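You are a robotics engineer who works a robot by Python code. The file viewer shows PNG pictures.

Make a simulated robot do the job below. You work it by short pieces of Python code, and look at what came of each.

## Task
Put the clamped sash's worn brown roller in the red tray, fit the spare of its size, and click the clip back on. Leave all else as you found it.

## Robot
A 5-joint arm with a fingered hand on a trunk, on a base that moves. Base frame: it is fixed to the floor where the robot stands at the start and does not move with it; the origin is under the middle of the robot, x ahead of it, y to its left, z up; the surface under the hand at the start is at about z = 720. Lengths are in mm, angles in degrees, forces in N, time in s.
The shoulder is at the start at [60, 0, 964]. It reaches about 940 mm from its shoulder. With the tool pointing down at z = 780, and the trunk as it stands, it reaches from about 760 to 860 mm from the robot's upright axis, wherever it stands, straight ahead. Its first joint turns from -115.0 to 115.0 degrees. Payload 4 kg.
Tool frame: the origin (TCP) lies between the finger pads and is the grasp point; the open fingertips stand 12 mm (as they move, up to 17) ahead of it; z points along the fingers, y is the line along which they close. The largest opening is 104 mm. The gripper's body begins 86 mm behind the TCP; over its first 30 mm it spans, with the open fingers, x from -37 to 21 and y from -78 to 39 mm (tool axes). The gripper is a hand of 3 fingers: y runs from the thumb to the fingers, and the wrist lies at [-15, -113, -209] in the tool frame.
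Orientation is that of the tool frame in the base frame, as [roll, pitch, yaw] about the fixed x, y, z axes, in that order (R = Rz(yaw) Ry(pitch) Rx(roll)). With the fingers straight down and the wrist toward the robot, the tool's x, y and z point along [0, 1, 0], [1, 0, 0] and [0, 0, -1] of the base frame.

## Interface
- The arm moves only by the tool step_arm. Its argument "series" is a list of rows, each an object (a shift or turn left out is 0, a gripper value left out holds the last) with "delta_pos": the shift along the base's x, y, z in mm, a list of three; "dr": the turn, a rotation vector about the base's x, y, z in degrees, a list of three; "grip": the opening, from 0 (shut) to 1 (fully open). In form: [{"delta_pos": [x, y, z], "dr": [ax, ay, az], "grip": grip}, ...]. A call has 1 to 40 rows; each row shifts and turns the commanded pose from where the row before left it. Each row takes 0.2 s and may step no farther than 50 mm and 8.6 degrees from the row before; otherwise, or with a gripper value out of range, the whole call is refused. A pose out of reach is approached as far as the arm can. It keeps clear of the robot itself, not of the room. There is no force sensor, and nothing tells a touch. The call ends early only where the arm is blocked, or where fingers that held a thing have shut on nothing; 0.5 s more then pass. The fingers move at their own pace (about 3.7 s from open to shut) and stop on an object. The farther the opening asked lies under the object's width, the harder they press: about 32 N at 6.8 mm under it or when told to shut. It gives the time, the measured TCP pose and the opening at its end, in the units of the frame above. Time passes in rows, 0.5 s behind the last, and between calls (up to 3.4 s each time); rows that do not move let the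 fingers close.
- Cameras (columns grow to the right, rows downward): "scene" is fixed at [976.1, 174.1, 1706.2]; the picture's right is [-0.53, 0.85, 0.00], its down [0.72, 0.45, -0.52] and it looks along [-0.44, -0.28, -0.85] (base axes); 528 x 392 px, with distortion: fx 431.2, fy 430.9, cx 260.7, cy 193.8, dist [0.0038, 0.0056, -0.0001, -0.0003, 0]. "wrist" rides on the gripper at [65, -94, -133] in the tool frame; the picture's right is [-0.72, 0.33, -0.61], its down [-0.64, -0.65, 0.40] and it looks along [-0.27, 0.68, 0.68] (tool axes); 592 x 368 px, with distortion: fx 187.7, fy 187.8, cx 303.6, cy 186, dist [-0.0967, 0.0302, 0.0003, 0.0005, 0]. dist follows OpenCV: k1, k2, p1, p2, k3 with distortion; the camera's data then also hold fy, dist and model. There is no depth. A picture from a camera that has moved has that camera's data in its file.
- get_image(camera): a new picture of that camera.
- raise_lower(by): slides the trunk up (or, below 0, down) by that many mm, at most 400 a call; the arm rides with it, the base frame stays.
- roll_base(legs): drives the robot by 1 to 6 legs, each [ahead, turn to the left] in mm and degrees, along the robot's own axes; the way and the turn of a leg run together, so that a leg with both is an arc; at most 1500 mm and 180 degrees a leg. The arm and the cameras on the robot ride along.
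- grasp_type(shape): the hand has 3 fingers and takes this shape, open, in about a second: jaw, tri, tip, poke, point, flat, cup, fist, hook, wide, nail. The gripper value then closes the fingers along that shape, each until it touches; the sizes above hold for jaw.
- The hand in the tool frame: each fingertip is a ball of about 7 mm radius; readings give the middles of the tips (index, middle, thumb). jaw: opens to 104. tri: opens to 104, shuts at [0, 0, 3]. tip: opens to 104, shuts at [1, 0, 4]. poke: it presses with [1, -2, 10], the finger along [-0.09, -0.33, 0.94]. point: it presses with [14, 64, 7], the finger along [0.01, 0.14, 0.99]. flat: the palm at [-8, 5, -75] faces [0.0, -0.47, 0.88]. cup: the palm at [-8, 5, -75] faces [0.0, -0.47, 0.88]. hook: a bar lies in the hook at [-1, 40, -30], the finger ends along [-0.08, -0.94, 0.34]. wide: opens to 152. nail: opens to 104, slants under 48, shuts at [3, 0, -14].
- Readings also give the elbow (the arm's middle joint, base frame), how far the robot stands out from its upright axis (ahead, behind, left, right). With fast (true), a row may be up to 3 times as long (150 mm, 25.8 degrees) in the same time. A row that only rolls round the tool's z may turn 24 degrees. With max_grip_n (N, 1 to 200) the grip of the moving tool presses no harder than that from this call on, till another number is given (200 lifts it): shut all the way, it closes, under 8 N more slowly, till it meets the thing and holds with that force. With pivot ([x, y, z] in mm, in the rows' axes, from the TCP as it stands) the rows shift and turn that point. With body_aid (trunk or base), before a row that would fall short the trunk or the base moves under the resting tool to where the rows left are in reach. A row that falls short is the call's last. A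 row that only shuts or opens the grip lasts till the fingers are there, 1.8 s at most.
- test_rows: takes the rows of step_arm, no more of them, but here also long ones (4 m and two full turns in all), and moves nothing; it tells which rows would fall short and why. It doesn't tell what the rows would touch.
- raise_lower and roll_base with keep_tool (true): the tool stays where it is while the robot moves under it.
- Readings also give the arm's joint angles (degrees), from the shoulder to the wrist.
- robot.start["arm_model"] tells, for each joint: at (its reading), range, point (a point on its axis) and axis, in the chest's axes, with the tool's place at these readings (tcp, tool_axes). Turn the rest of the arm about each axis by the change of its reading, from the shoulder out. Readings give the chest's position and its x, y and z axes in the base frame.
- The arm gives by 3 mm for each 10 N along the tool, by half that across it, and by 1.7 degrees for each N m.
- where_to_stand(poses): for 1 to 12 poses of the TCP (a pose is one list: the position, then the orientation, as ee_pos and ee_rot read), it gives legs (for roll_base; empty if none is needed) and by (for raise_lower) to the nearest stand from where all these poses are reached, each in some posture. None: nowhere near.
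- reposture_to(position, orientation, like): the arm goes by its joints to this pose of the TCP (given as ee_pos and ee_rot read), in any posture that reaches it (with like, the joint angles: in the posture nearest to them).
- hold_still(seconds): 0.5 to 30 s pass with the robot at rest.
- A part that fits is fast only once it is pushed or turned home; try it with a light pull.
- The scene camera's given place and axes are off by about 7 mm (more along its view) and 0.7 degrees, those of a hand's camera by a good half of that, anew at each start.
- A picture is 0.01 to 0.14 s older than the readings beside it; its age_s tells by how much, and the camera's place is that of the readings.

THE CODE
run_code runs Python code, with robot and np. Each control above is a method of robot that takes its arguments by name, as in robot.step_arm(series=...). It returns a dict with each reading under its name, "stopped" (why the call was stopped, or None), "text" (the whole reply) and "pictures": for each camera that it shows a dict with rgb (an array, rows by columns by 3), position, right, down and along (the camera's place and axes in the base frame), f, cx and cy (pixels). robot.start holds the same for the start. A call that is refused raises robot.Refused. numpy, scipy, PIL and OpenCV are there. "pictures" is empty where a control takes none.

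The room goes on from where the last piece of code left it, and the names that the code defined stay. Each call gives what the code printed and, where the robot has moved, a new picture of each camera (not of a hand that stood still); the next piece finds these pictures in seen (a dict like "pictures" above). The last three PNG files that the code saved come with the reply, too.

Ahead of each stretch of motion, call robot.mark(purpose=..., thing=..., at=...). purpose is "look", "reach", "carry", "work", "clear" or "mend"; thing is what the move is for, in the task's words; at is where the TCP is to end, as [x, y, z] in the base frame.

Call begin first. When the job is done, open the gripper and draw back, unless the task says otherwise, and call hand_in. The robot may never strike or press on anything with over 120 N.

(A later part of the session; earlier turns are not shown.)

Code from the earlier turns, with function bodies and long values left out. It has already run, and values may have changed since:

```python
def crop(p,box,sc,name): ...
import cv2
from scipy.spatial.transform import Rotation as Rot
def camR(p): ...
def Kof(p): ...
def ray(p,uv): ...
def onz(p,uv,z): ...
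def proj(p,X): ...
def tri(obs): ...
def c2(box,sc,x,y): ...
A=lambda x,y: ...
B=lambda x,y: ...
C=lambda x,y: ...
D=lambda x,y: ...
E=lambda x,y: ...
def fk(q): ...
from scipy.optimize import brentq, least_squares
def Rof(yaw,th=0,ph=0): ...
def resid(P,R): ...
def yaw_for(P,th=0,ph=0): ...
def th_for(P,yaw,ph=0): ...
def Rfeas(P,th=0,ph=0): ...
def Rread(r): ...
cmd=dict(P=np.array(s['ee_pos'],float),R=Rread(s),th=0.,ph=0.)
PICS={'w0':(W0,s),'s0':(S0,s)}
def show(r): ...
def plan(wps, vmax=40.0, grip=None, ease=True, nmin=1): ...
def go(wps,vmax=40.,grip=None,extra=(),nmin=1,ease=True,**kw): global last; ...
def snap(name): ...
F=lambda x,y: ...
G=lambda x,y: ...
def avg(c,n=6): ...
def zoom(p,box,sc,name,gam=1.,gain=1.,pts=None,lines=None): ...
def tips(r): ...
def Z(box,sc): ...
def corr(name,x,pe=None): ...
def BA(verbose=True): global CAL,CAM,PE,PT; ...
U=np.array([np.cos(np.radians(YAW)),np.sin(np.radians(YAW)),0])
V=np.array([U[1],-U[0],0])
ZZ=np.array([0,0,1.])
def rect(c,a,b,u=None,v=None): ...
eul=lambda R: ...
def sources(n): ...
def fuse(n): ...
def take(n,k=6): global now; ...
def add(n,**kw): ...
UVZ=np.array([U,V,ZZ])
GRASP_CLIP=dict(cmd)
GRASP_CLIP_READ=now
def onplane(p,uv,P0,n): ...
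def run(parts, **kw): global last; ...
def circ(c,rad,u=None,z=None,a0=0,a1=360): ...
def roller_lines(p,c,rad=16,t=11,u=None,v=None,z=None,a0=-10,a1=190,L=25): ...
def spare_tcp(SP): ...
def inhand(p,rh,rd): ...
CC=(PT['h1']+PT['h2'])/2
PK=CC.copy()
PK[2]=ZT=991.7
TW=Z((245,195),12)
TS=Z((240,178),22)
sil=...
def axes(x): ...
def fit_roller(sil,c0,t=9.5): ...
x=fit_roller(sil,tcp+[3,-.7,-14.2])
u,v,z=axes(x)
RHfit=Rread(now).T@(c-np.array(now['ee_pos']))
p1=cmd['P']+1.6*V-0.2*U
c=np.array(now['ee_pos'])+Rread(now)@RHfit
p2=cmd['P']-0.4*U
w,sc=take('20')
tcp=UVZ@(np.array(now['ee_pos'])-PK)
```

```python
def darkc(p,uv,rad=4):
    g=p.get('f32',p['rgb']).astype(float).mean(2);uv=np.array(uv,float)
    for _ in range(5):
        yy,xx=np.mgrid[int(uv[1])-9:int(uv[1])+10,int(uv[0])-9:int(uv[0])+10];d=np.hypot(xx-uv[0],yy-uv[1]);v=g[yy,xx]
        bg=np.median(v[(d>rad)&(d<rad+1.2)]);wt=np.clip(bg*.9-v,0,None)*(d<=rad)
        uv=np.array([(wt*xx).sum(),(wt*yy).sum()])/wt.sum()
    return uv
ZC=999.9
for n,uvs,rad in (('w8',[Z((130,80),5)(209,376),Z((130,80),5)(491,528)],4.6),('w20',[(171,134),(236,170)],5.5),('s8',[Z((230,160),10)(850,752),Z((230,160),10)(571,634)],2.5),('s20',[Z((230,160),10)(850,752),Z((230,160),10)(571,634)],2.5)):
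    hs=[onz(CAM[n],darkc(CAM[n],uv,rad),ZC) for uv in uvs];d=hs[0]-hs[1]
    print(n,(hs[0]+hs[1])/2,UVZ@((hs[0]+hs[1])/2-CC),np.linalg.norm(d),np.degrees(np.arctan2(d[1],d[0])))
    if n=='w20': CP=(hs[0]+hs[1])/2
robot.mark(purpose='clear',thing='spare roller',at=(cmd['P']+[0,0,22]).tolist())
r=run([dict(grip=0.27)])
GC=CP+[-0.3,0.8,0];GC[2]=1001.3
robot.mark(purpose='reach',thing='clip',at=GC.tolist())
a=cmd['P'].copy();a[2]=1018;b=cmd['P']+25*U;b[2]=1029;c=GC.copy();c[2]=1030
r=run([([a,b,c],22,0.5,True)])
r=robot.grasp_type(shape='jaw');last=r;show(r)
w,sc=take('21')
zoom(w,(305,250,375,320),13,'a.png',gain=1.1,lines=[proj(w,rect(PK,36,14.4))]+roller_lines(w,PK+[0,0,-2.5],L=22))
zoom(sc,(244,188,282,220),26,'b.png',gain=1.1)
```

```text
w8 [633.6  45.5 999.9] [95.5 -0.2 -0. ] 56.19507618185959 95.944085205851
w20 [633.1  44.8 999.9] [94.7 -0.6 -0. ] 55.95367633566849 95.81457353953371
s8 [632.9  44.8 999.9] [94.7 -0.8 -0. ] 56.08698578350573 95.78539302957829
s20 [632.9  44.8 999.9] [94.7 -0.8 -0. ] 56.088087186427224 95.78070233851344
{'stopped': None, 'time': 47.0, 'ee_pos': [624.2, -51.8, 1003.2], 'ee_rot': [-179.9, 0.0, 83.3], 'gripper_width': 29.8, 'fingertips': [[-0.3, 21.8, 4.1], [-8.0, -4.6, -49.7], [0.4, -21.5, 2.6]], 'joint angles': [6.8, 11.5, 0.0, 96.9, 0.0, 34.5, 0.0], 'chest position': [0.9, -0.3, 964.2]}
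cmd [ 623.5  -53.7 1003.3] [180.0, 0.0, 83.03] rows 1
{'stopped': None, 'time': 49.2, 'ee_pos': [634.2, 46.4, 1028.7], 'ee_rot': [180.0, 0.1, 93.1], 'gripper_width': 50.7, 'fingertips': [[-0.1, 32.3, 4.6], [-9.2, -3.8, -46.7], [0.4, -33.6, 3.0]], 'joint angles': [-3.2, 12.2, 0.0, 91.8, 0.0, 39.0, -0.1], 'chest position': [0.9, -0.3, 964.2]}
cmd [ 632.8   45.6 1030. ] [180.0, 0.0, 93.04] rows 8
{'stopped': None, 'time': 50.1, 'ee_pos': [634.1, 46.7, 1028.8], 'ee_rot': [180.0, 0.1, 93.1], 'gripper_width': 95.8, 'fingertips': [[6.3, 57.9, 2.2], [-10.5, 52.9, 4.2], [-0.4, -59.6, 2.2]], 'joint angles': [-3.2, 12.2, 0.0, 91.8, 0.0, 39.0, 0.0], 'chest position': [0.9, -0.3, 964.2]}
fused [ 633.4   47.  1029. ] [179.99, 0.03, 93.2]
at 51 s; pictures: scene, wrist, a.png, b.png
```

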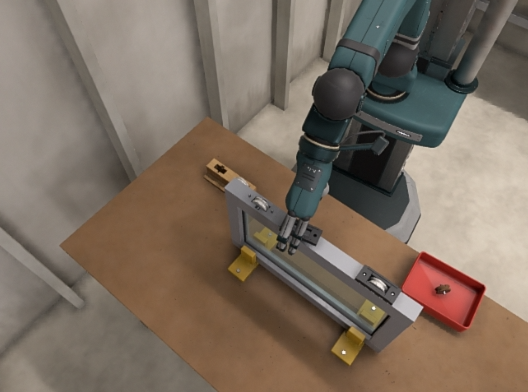

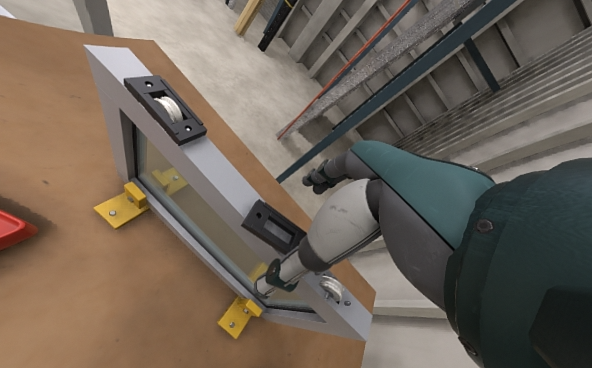

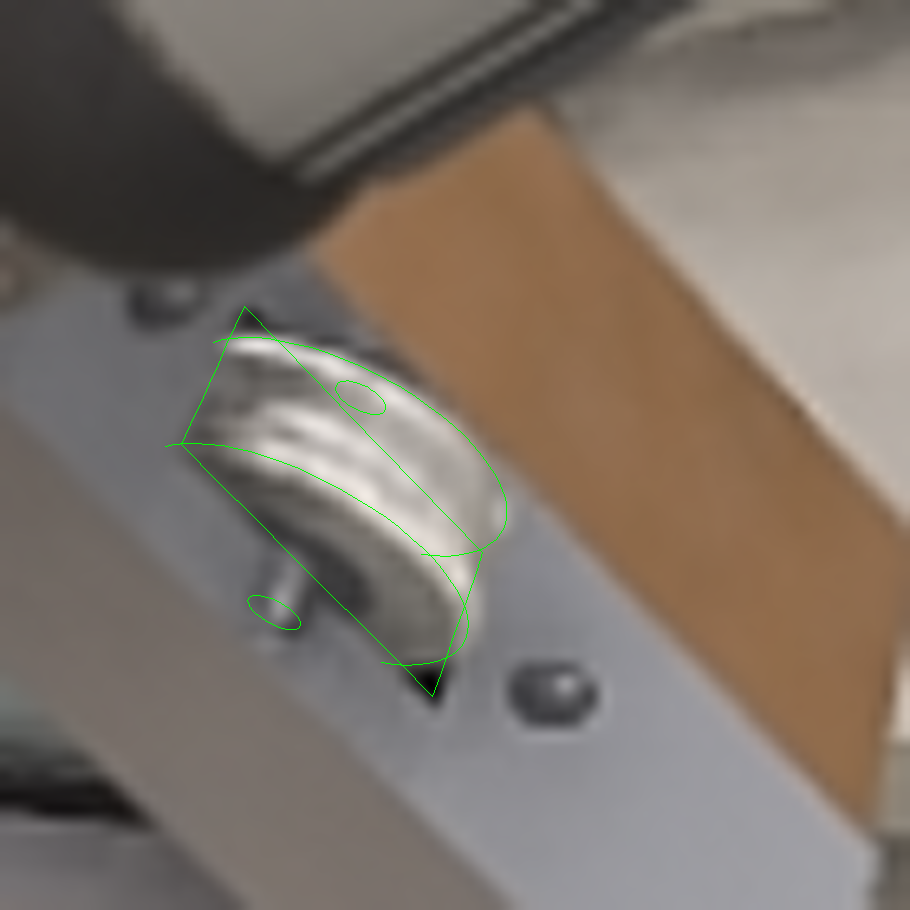

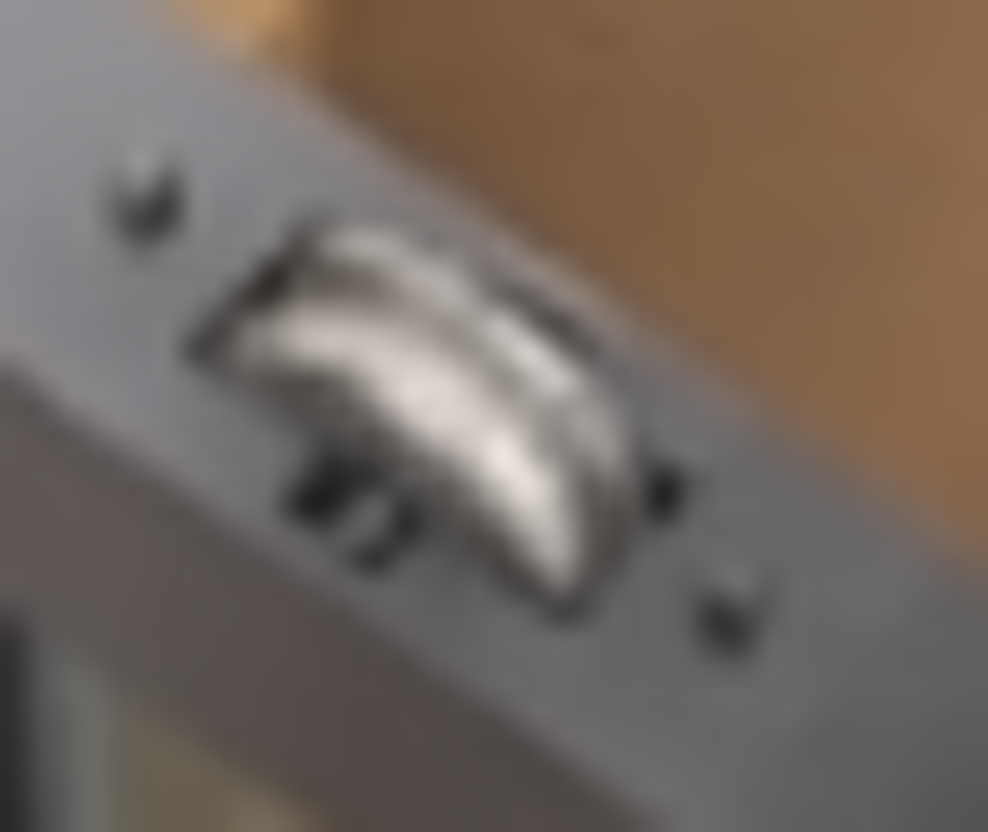

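```python
GC=np.array([632.5,44.9,1001.4])
robot.mark(purpose='reach',thing='clip',at=GC.tolist())
r=run([([GC],4,0.42,True)])
w,sc=take('22')
Uc=np.array([np.cos(np.radians(95.8)),np.sin(np.radians(95.8)),0]);Vc=np.array([Uc[1],-Uc[0],0])
print((tips(now)-CP)@np.array([Uc,Vc,ZZ]).T)
zoom(w,(225,175,335,275),9,'a.png',gam=.8,gain=1.5,pts=proj(w,tips(now)),lines=[proj(w,rect(CP,74,32,Uc,Vc))])
```

```text
{'stopped': None, 'time': 53.0, 'ee_pos': [633.6, 46.7, 1000.8], 'ee_rot': [180.0, 0.1, 93.1], 'gripper_width': 43.9, 'fingertips': [[5.8, 28.4, 4.3], [-11.1, 29.3, 3.8], [0.4, -29.4, 4.3]], 'joint angles': [-3.2, 13.0, 0.0, 95.2, 0.0, 34.8, 0.0], 'chest position': [1.0, -0.3, 964.2]}
cmd [ 632.5   44.9 1001.4] [180.0, 0.0, 92.98] rows 10
fused [ 633.    47.1 1001.8] [180.0, 0.02, 93.19]
[[  6.8  28.8  -2.4]
 [-10.2  29.   -1.9]
 [  4.  -29.2  -2.4]]
at 53 s; pictures: scene, wrist, a.png
```

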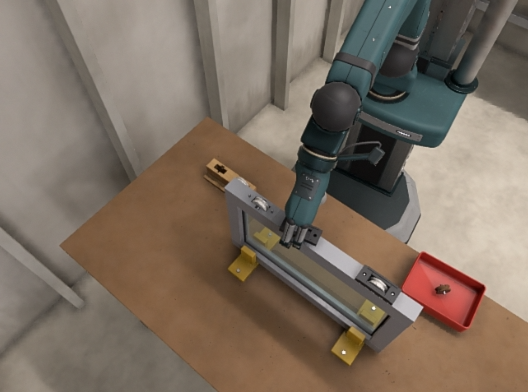

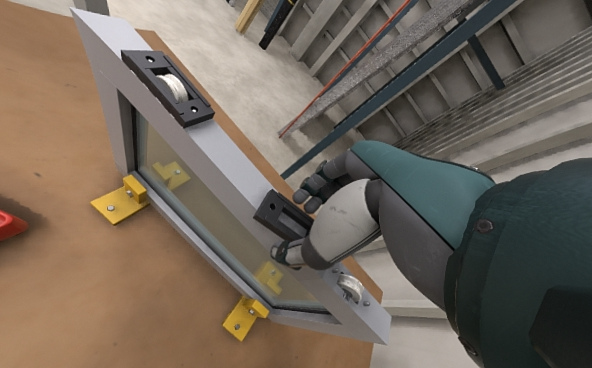

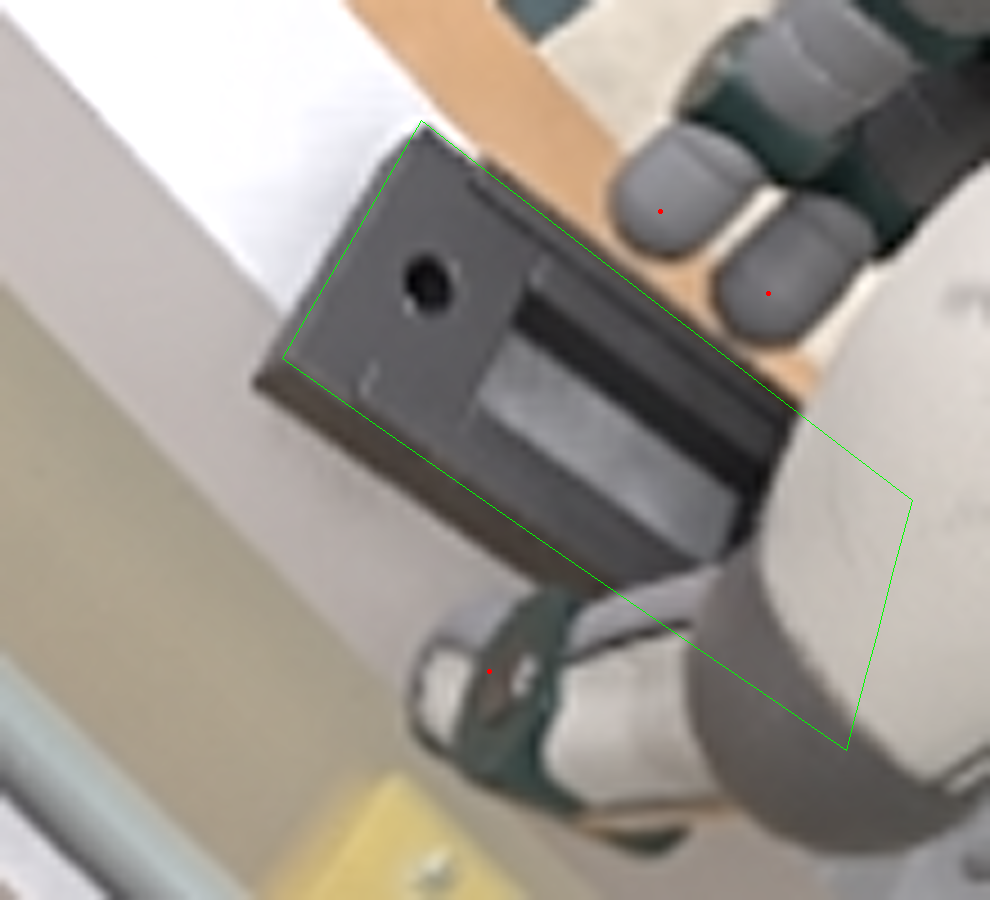

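```python
g=cmd['P']+[0,-1.0,-0.2]
r=run([([g],5,0.36,False),dict(grip=0.0),dict()],max_grip_n=200)
w,sc=take('23')
zoom(w,(225,175,335,275),9,'c.png',gam=.8,gain=1.5,pts=proj(w,tips(now)),lines=[proj(w,rect(CP,74,32,Uc,Vc))])
if 20<r['gripper_width']<34:
    tg=GRASP_CLIP['P'].copy();tg[2]=1020
    robot.mark(purpose='carry',thing='clip',at=GRASP_CLIP['P'].tolist())
    a=cmd['P'].copy();a[2]=1013;b=cmd['P']-22*U;b[2]=1027;c=tg+12*U;c[2]=1026
    r=run([([a,b,c,tg],18,None,True),dict()])
    w,sc=take('24')
    off=np.array(now['ee_pos'])-GRASP_CLIP_READ['ee_pos'];print(off)
    zoom(w,(225,175,335,275),9,'a.png',gam=.8,gain=1.5,pts=proj(w,tips(now)),lines=[proj(w,rect(CC+[0,0,off[2]],74,32))])
    zoom(sc,(230,170,295,225),15,'b.png',gam=.8,gain=1.5,lines=[proj(sc,rect(CC+[0,0,off[2]],74,32))])
```

```text
{'stopped': None, 'time': 54.6, 'ee_pos': [632.4, 45.5, 1001.6], 'ee_rot': [180.0, 0.2, 93.1], 'gripper_width': 25.3, 'fingertips': [[4.1, 19.8, 2.6], [-10.8, 20.3, 3.7], [0.9, -19.4, 1.9]], 'joint angles': [-3.1, 13.0, 0.0, 95.3, 0.0, 34.7, -0.1], 'chest position': [0.9, -0.3, 964.2]}
cmd [ 632.5   43.9 1001.2] [180.0, 0.0, 92.88] rows 3
fused [ 633.    46.1 1001.3] [179.99, 0.09, 93.17]
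{'stopped': None, 'time': 56.8, 'ee_pos': [620.9, -47.8, 1019.1], 'ee_rot': [180.0, 0.0, 83.5], 'gripper_width': 24.4, 'fingertips': [[4.1, 19.8, 2.6], [-10.9, 20.0, 4.1], [-0.3, -20.6, 1.8]], 'joint angles': [6.4, 10.4, 0.0, 95.6, 0.0, 36.9, 0.0], 'chest position': [0.9, -0.4, 964.3]}
cmd [ 621.6  -48.7 1020. ] [180.0, 0.0, 83.51] rows 10
fused [ 621.2  -47.7 1020.1] [179.91, 0.0, 83.61]
[-1.1  0.1 19. ]
at 57 s; pictures: scene, wrist, c.png, a.png, b.png
```

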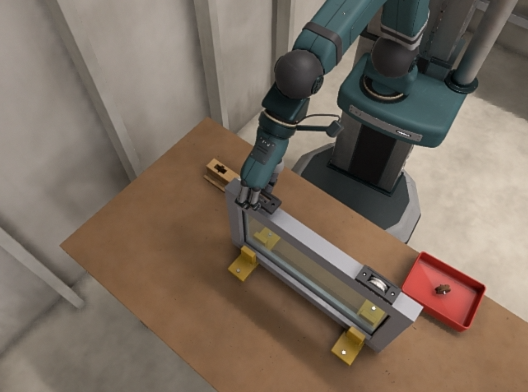

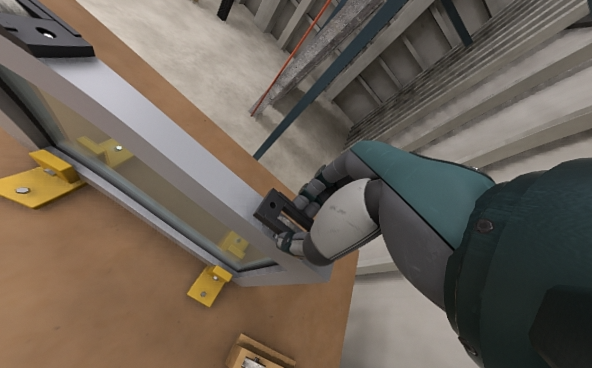

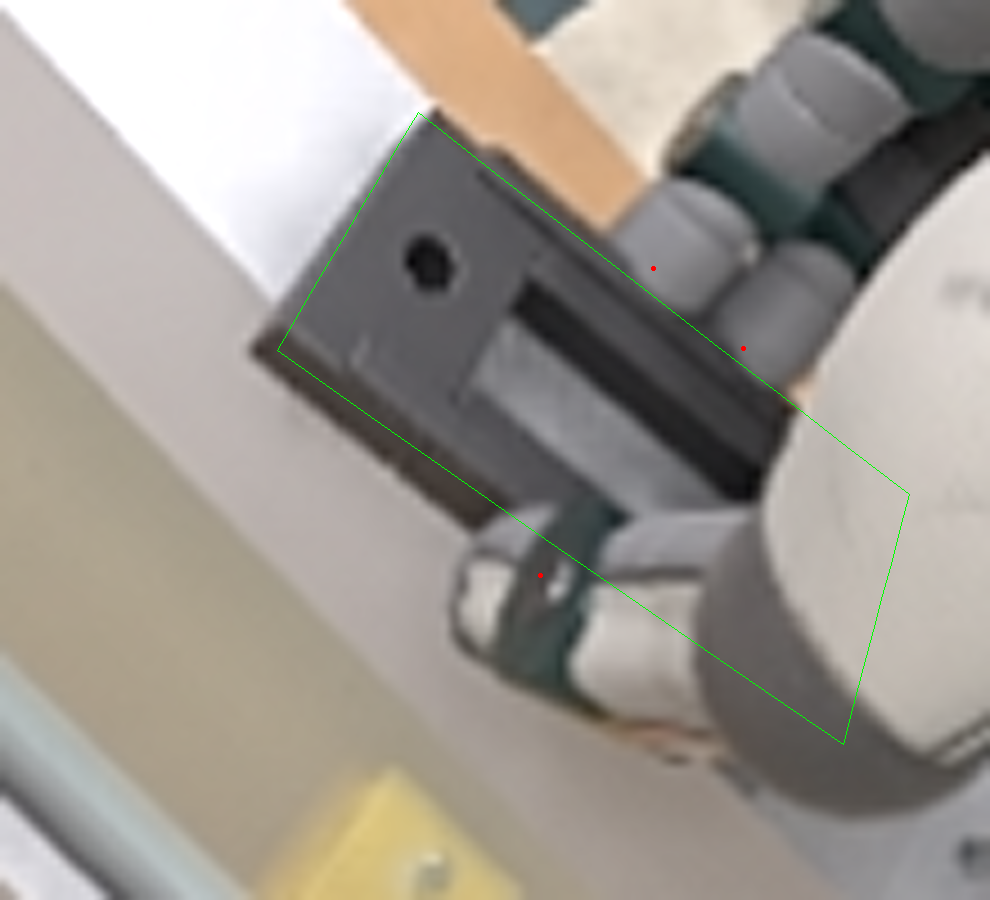

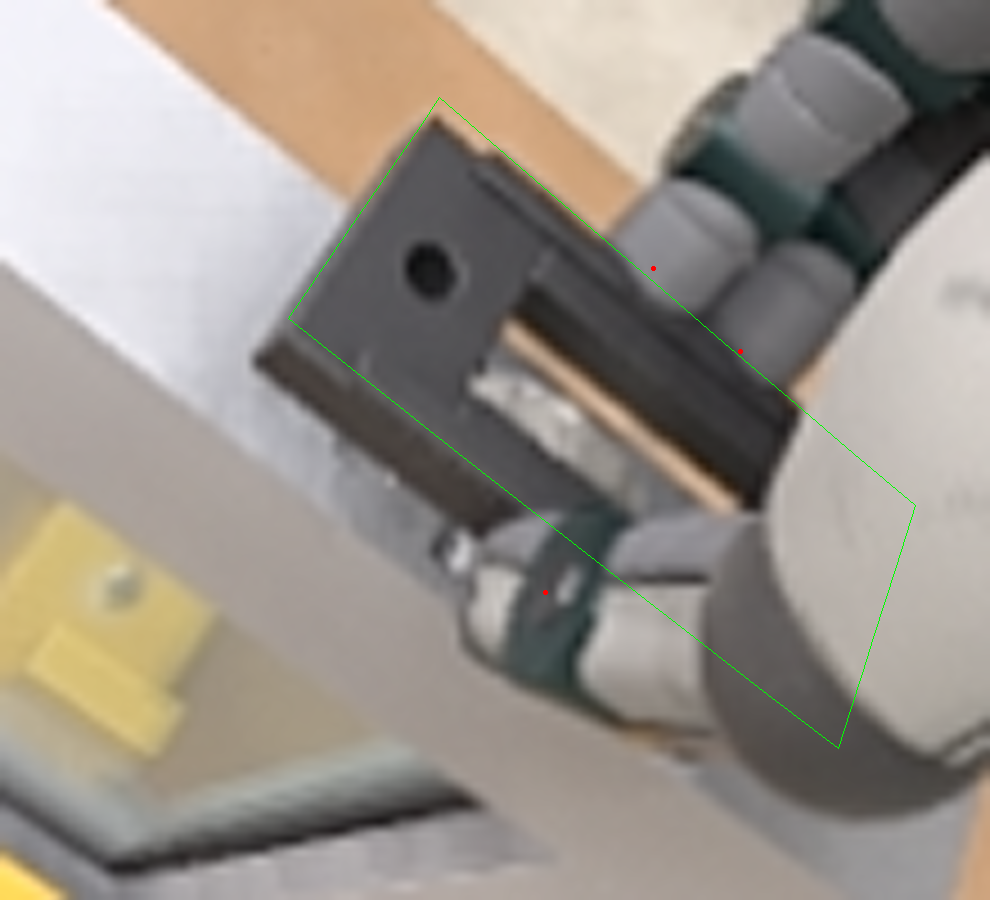

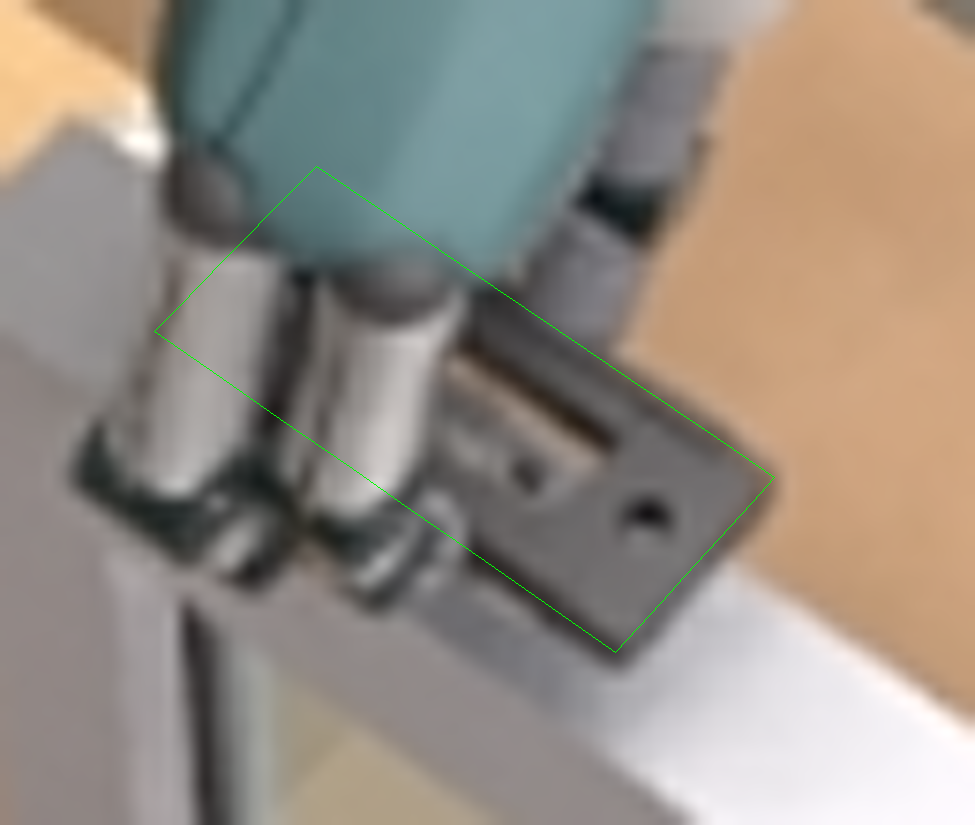

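```python
from scipy.ndimage import map_coordinates, gaussian_filter1d
def edge_pts(p,X0,X1,n,rng=2.5):
    img=p.get('f32',p['rgb']).astype(float);X=np.linspace(X0,X1,n);uv=proj(p,X);d=proj(p,X+(X1-X0)*.01)-uv
    nr=np.c_[-d[:,1],d[:,0]];nr/=np.linalg.norm(nr,axis=1)[:,None];t=np.arange(-rng-1,rng+1.01,.1);out=[]
    for q,m in zip(uv,nr):
        P=q+t[:,None]*m
        g=sum(gaussian_filter1d(map_coordinates(img[...,k],[P[:,1],P[:,0]],order=1),5,order=1)**2 for k in range(3))
        g[np.abs(t)>rng]=0;out.append(q+t[np.argmax(g)]*m)
    return np.array(out),nr
EW=[((31,16,0),(35.5,16,0),3),((13,16,1.4),(27,16,1.4),8),((37,-13,-8),(37,13,-8),14),((12,-16,-8),(35,-16,-8),14)]
EWW=[((-12,7.2,-8),(12,7.2,-8),12)]
ES=[((11,-16,1.4),(27,-16,1.4),7),((37,-13,-8),(37,13,-8),10),((22,16,-8),(35,16,-8),6)]
def clipT(x): return UVZ.T@Rot.from_rotvec(np.radians(x[3:6])).as_matrix(),CC+UVZ.T@x[:3]
def fit_clip(n,x0,win=False):
    x=np.array(x0,float);w,sc=CAM['w'+n],CAM['s'+n]
    for it in range(3):
        R,T=clipT(x);ob=[]
        for p,E_ in ((w,EW+(EWW if win else [])),(sc,ES)):
            for a,b,k in E_:
                a=np.array(a,float);b=np.array(b,float);uv,nr=edge_pts(p,T+R@a,T+R@b,k,(2 if it==0 else 1.2) if a[1]!=7.2 else 1.0);ob.append((p,np.linspace(a,b,k),uv,nr))
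        def f(x):
            R,T=clipT(x)
            return np.r_[np.concatenate([((proj(p,T+X@R.T)-uv)*nr).sum(1)/.4 for p,X,uv,nr in ob]),(x-x0)/[3,3,1,2,2,3]]
        o=least_squares(f,x,loss='soft_l1');x=o.x
    R,T=clipT(x)
    print(n,np.round(x,2).tolist(),'sd',np.sqrt(np.diag(np.linalg.inv(o.jac.T@o.jac))),'rms',round(np.sqrt(np.mean(o.fun**2)),2),'holes',UVZ@(T+R@[28,0,-8]-PK),UVZ@(T+R@[-28,0,-8]-PK))
    return x
def clip_lines(p,x):
    R,T=clipT(x);u,v,z=R.T
    return [proj(p,rect(T,74,32,u,v)),proj(p,rect(T-8*z,74,32,u,v)),proj(p,rect(T,36,14.4,u,v)),proj(p,rect(T-8*z,36,14.4,u,v)),proj(p,circ(T+28*u,3.5,u,v))]
fit_clip('3',[0,0,0,0,0,0]);x4=fit_clip('4',[0,0,0,0,0,0]);fit_clip('5',[0,0,25.4,0,0,0],True);x=fit_clip('24',[0,-1,19,0,0,-1],True);fit_clip('24',[0,-1,19,0,0,-1])
zoom(w,(245,180,325,250),12,'a.png',gam=.7,gain=1.7,lines=clip_lines(w,x))
zoom(sc,(245,178,290,220),22,'b.png',gam=.8,gain=1.5,lines=clip_lines(sc,x))
for n in ('4','5','24'):
    p=CAM['w'+n];o=[]
    for v in (-16,16):
        uv,nr=edge_pts(p,PK+v*V+45*U,PK+v*V+150*U,20);o.append(np.mean([V@(onz(p,q,ZT)-PK) for q in uv]))
    print(n,'rail edges',np.round(o,2).tolist(),'tcp',UVZ@(np.array(PICS['w'+n][1]['ee_pos'])-CC))
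```

```text
3 [-0.23, 0.15, 0.36, 1.54, -0.09, -0.4] sd [0.1 0.3 0.5 1.  1.1 0.5] rms 0.37 holes [27.8  0.2  0.7] [-28.2   0.6   0.6]
4 [0.09, 0.07, 0.34, 2.59, -0.24, -0.43] sd [0.1 0.3 0.5 1.1 1.1 0.6] rms 0.49 holes [28.1  0.2  0.7] [-27.9   0.6   0.5]
5 [0.05, -0.73, 25.33, 2.56, -1.0, 1.26] sd [0.1 0.3 0.4 1.  0.9 0.6] rms 0.98 holes [28.2  0.2 26.1] [-27.8  -1.   25.1]
24 [-0.62, -1.36, 18.51, 1.53, 0.07, -0.5] sd [0.1 0.3 0.4 0.9 0.9 0.5] rms 0.48 holes [27.4 -1.4 18.7] [-28.6  -0.9  18.8]
24 [-0.53, -1.26, 18.85, 2.18, 0.97, -0.74] sd [0.2 0.3 0.5 1.  1.1 0.6] rms 0.48 holes [27.3 -1.3 18.6] [-28.7  -0.6  19.6]
4 rail edges [-16.03, 16.24] tcp [ 1.5 -0.1  1.2]
5 rail edges [-15.77, 16.39] tcp [ 1.3 -0.4 26.5]
24 rail edges [-15.51, 16.89] tcp [ 1.5 -1.2 20.2]
at 57 s; pictures: a.png, b.png
```

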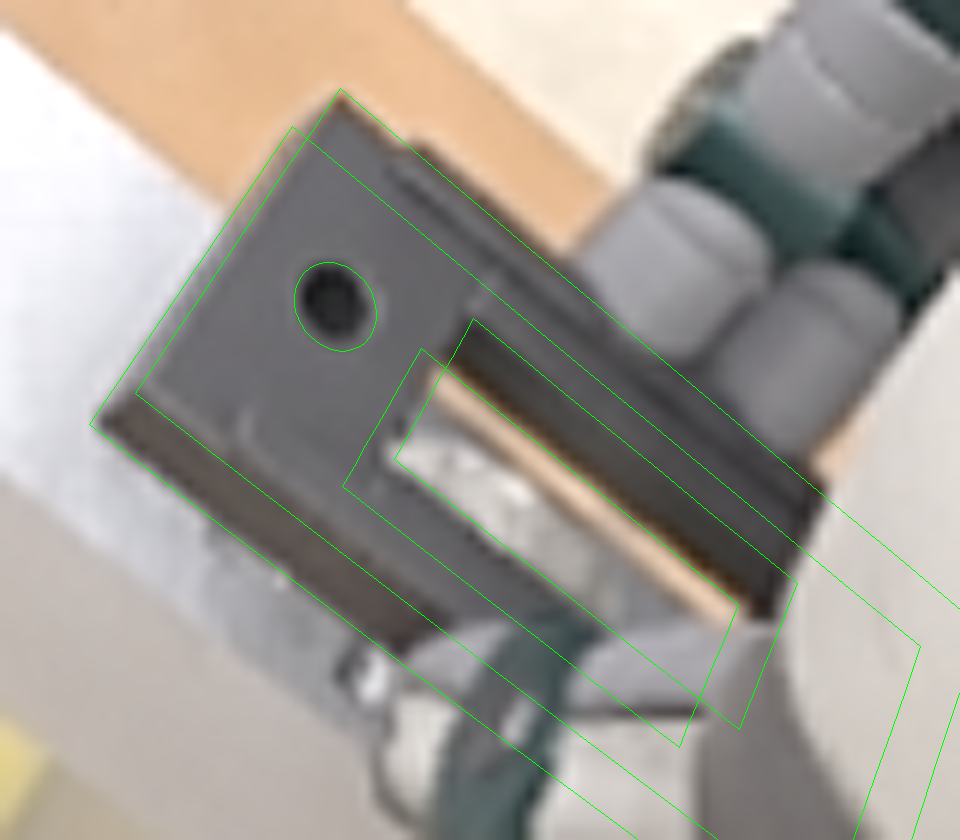

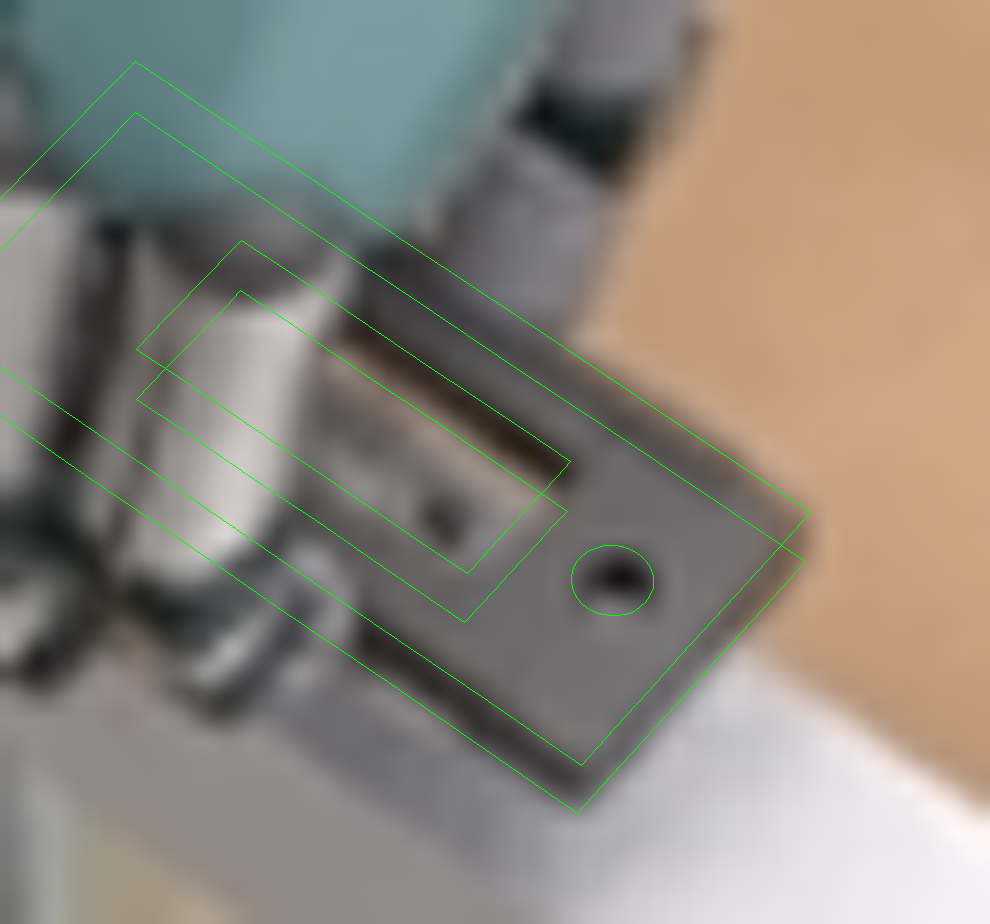

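```python
p1=cmd['P']+1.0*V+0.5*U;p1[2]=1017;p2=p1.copy();p2[2]=1009.5
r=run([([p1],5,None,False),([p2],4,None,False),dict()])
w,sc=take('25')
x=fit_clip('25',[0,0,8.2,1,0,-.5])
def rail(n):
    p=CAM['w'+n];o=[]
    for v in (-16,16):
        uv,nr=edge_pts(p,PK+v*V+45*U,PK+v*V+150*U,20);o.append(np.mean([V@(onz(p,q,ZT)-PK) for q in uv]))
    print(n,'rail edges',np.round(o,2).tolist(),'tcp',UVZ@(np.array(PICS['w'+n][1]['ee_pos'])-CC))
rail('25')
zoom(w,(245,180,325,250),12,'a.png',gam=.7,gain=1.7,lines=clip_lines(w,np.array([0,0,x[2],0,0,0])))
zoom(sc,(245,178,290,220),22,'b.png',gam=.8,gain=1.5,lines=clip_lines(sc,np.array([0,0,x[2],0,0,0])))
```

```text
{'stopped': None, 'time': 57.7, 'ee_pos': [624.1, -47.1, 1008.5], 'ee_rot': [-179.9, 0.0, 83.8], 'gripper_width': 24.4, 'fingertips': [[4.1, 19.8, 2.6], [-10.9, 20.0, 4.1], [-0.3, -20.6, 1.8]], 'joint angles': [6.3, 11.2, 0.0, 96.4, 0.0, 35.3, 0.0], 'chest position': [1.1, -0.3, 964.2]}
cmd [ 622.7  -48.3 1009.5] [180.0, 0.0, 83.56] rows 4
fused [ 623.8  -47.1 1008.9] [179.94, 0.02, 83.73]
25 [0.35, 1.17, 7.79, 1.96, 1.38, -0.59] sd [0.2 0.3 0.5 1.  1.2 0.6] rms 0.66 holes [28.2  1.2  7.4] [-27.8   1.7   8.7]
25 rail edges [-15.76, 16.57] tcp [2.4 1.3 8.9]
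at 58 s; pictures: scene, wrist, a.png, b.png
```

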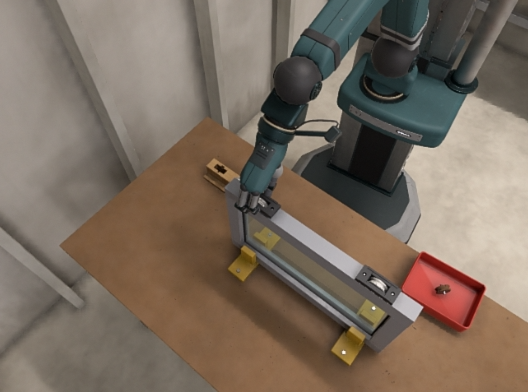

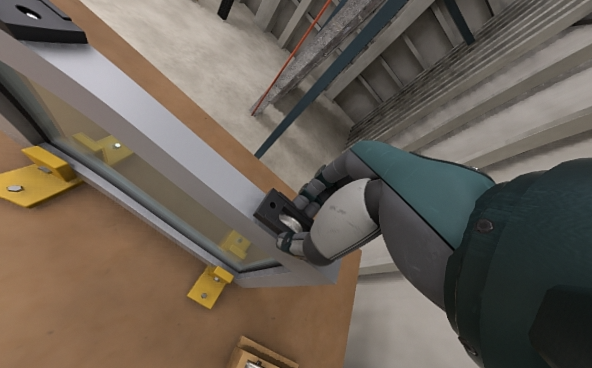

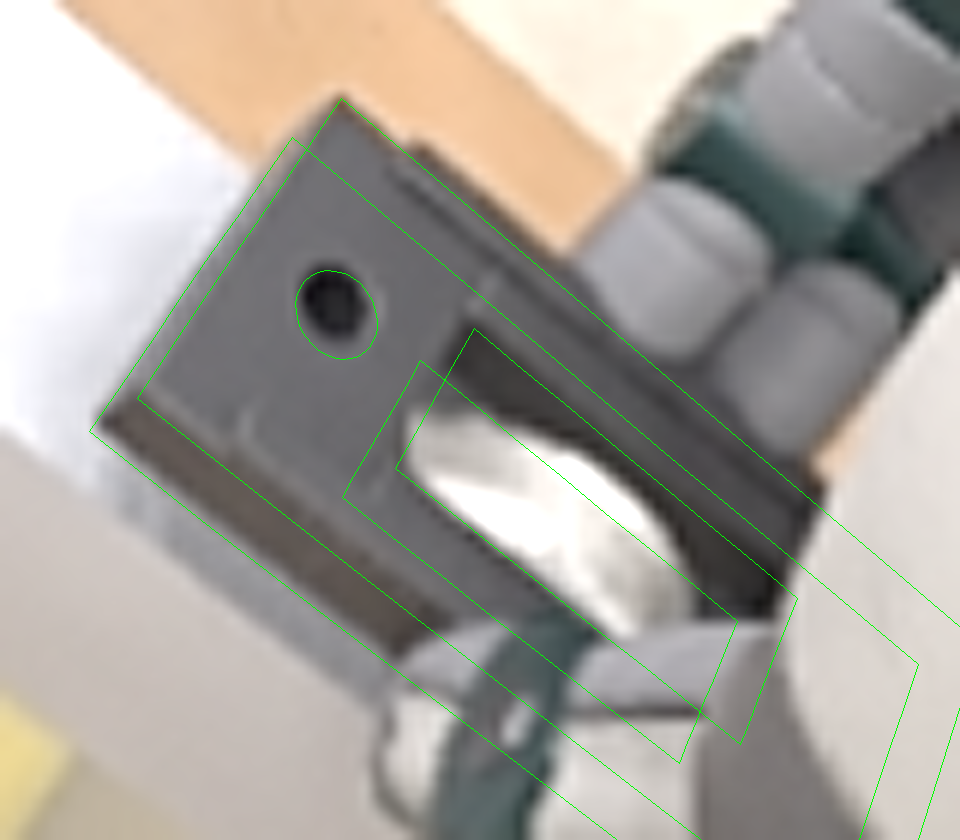

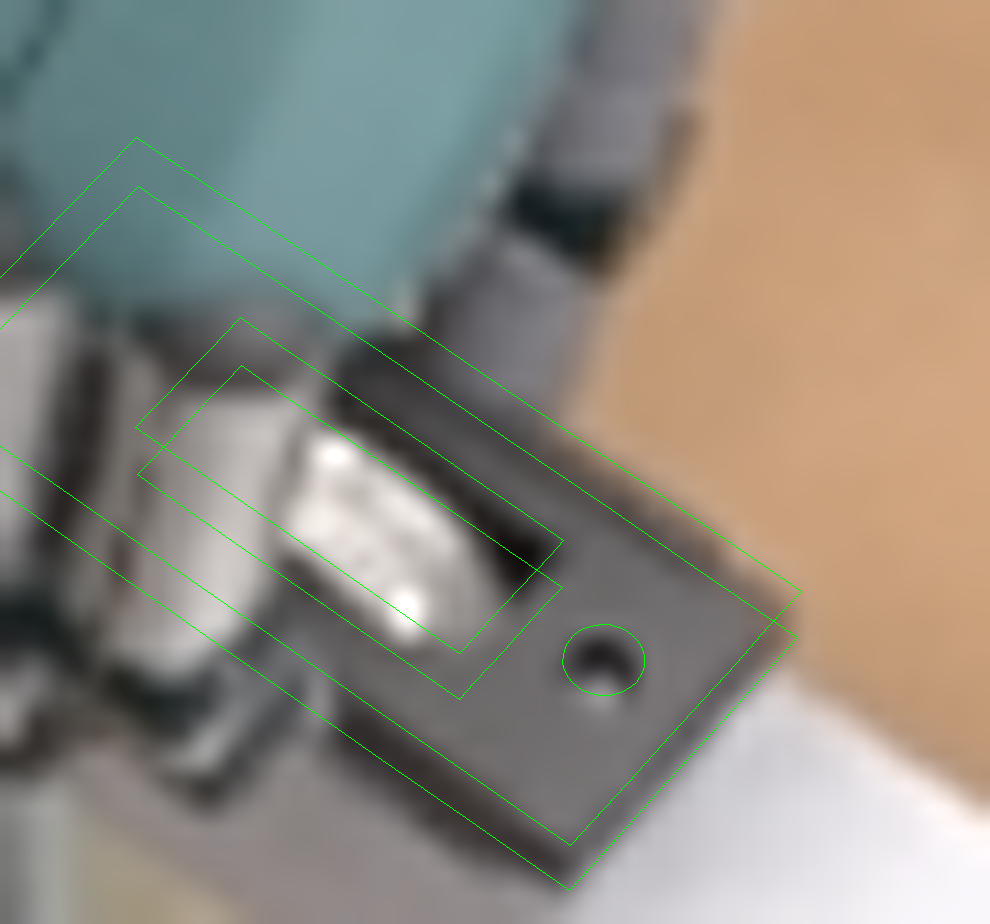

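```python
p1=cmd['P']-0.9*V-0.3*U;p1[2]=1008.5;p2=p1.copy();p2[2]=1000.0
robot.mark(purpose='work',thing='clip',at=p2.tolist())
r=run([([p1],5,None,False),([p2],2.2,None,False)])
w,sc=take('26')
x=fit_clip('26',[0,0,.5,1,0,-.5]);rail('26')
zoom(w,(245,180,325,250),12,'a.png',gam=.7,gain=1.7,lines=clip_lines(w,np.zeros(6)))
zoom(sc,(245,178,290,220),22,'b.png',gam=.8,gain=1.5,lines=clip_lines(sc,np.zeros(6)))
zoom(CAM['w4'],(245,180,325,250),12,'c.png',gam=.7,gain=1.7,lines=clip_lines(CAM['w4'],np.zeros(6)))
```

```text
{'stopped': None, 'time': 59.1, 'ee_pos': [623.2, -46.6, 999.9], 'ee_rot': [179.8, -0.1, 83.6], 'gripper_width': 24.5, 'fingertips': [[4.1, 19.8, 2.6], [-10.9, 20.0, 4.1], [-0.3, -20.6, 1.8]], 'joint angles': [6.3, 11.3, 0.0, 97.6, 0.0, 34.0, 0.0], 'chest position': [0.7, -0.4, 964.3]}
cmd [ 621.7  -48.5 1000. ] [180.0, 0.0, 83.53] rows 5
fused [ 622.9  -46.9 1001. ] [179.87, -0.01, 83.69]
26 [0.46, -0.08, 0.51, 1.71, 0.26, -0.85] sd [0.1 0.3 0.5 0.9 1.1 0.6] rms 0.48 holes [28.4 -0.2  0.6] [-27.6   0.6   0.9]
26 rail edges [-16.2, 15.96] tcp [2.5 0.4 1. ]
at 59 s; pictures: scene, wrist, a.png, b.png, c.png
```

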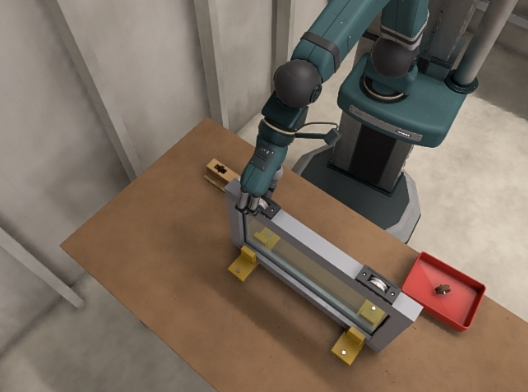

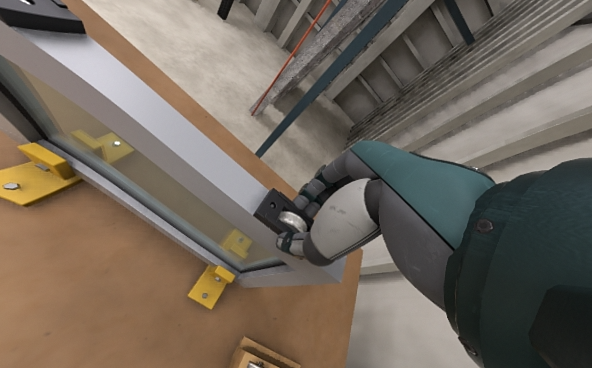

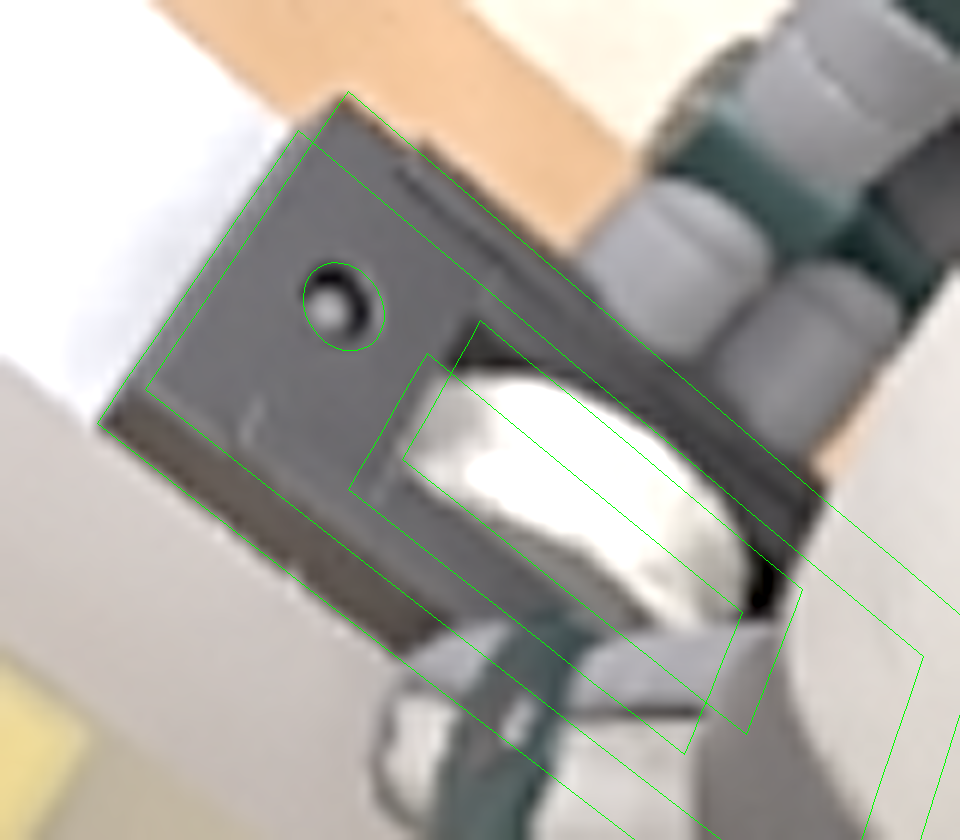

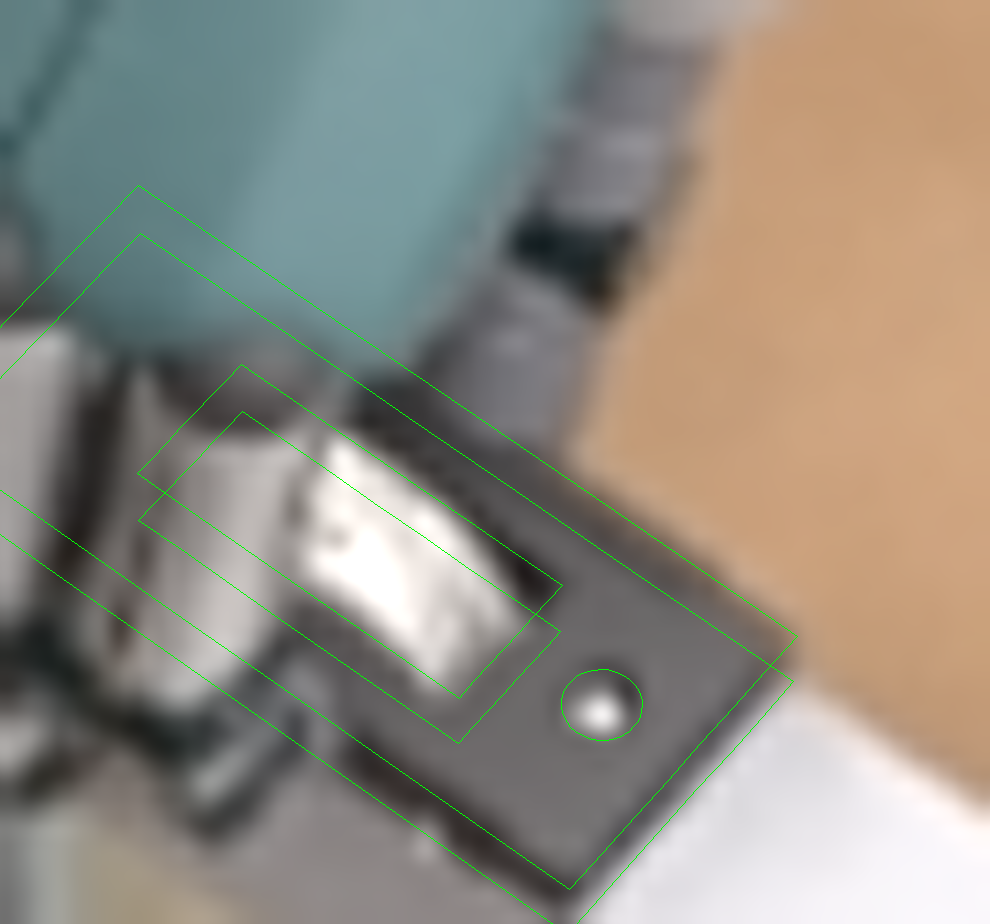

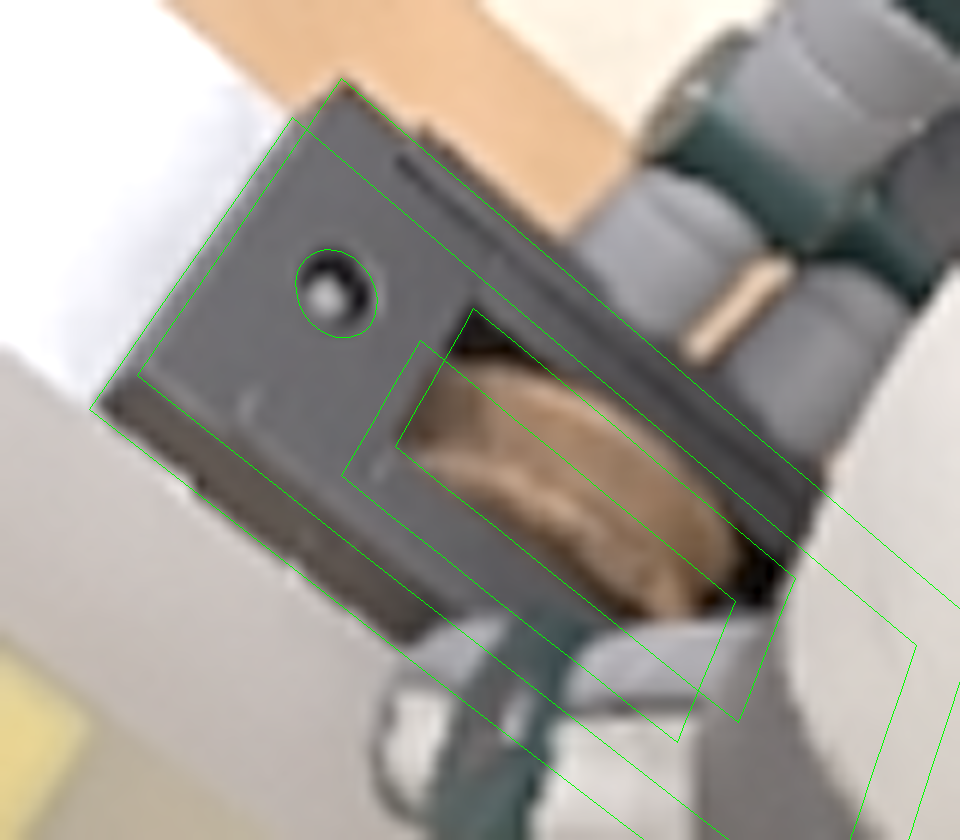

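```python
p2=cmd['P']-0.3*U;p2[2]=995.0
robot.mark(purpose='work',thing='clip',at=p2.tolist())
r=run([([p2],1.7,None,False),dict()])
w,sc=take('27')
x=fit_clip('27',[0,0,.5,1,0,-.5]);rail('27')
zoom(w,(245,180,325,250),12,'a.png',gam=.7,gain=1.7,lines=clip_lines(w,np.zeros(6)))
zoom(sc,(245,178,290,220),22,'b.png',gam=.8,gain=1.5,lines=clip_lines(sc,np.zeros(6)))
def shift(pa,pb,box):
    a=pa['f32'].mean(2)[box[1]:box[3],box[0]:box[2]];b=pb['f32'].mean(2)
    yy,xx=np.mgrid[box[1]:box[3],box[0]:box[2]]
    o=least_squares(lambda x:(map_coordinates(b,[yy+x[1],xx+x[0]],order=3)*x[2]+x[3]-a).ravel(),[0,0,1,0],diff_step=None,x_scale=[1,1,.1,10],jac='3-point')
    return np.round(o.x[:2],2).tolist()
def shift(pa,pb,box):
    a=pa['f32'].mean(2).astype(float)[box[1]:box[3],box[0]:box[2]];b=pb['f32'].mean(2).astype(float)[box[1]-8:box[3]+8,box[0]-8:box[2]+8]
    yy,xx=np.mgrid[8:8+a.shape[0],8:8+a.shape[1]]
    o=least_squares(lambda x:(map_coordinates(b,[yy+x[1],xx+x[0]],order=3)*x[2]+x[3]-a).ravel(),[0,0,1,0])
    return np.round(o.x[:2],2).tolist()
for n in ('3','26','27'): print(n,shift(CAM['s4'],CAM['s'+n],(266,201,285,222)))
```

```text
{'stopped': None, 'time': 60.2, 'ee_pos': [622.7, -47.2, 1000.1], 'ee_rot': [179.6, -0.1, 83.7], 'gripper_width': 24.4, 'fingertips': [[4.1, 19.8, 2.6], [-10.9, 20.0, 4.1], [-0.3, -20.6, 1.8]], 'joint angles': [6.4, 11.3, 0.0, 97.8, 0.0, 33.5, 0.0], 'chest position': [-0.4, -0.9, 962.8]}
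cmd [621.7 -48.8 995. ] [180.0, 0.0, 83.5] rows 4
fused [623.5 -47.8 999.4] [179.59, -0.01, 83.63]
27 [-0.04, 0.17, 0.67, 0.76, 0.51, -0.83] sd [0.1 0.3 0.5 0.8 1.1 0.5] rms 0.33 holes [27.9 -0.1  0.7] [-28.1   0.7   1.2]
27 rail edges [-15.8, 16.18] tcp [ 1.7  1.2 -0.5]
3 [0.01, -0.0]
26 [0.27, -0.07]
27 [0.27, -0.06]
at 60 s; pictures: scene, wrist, a.png, b.png
```

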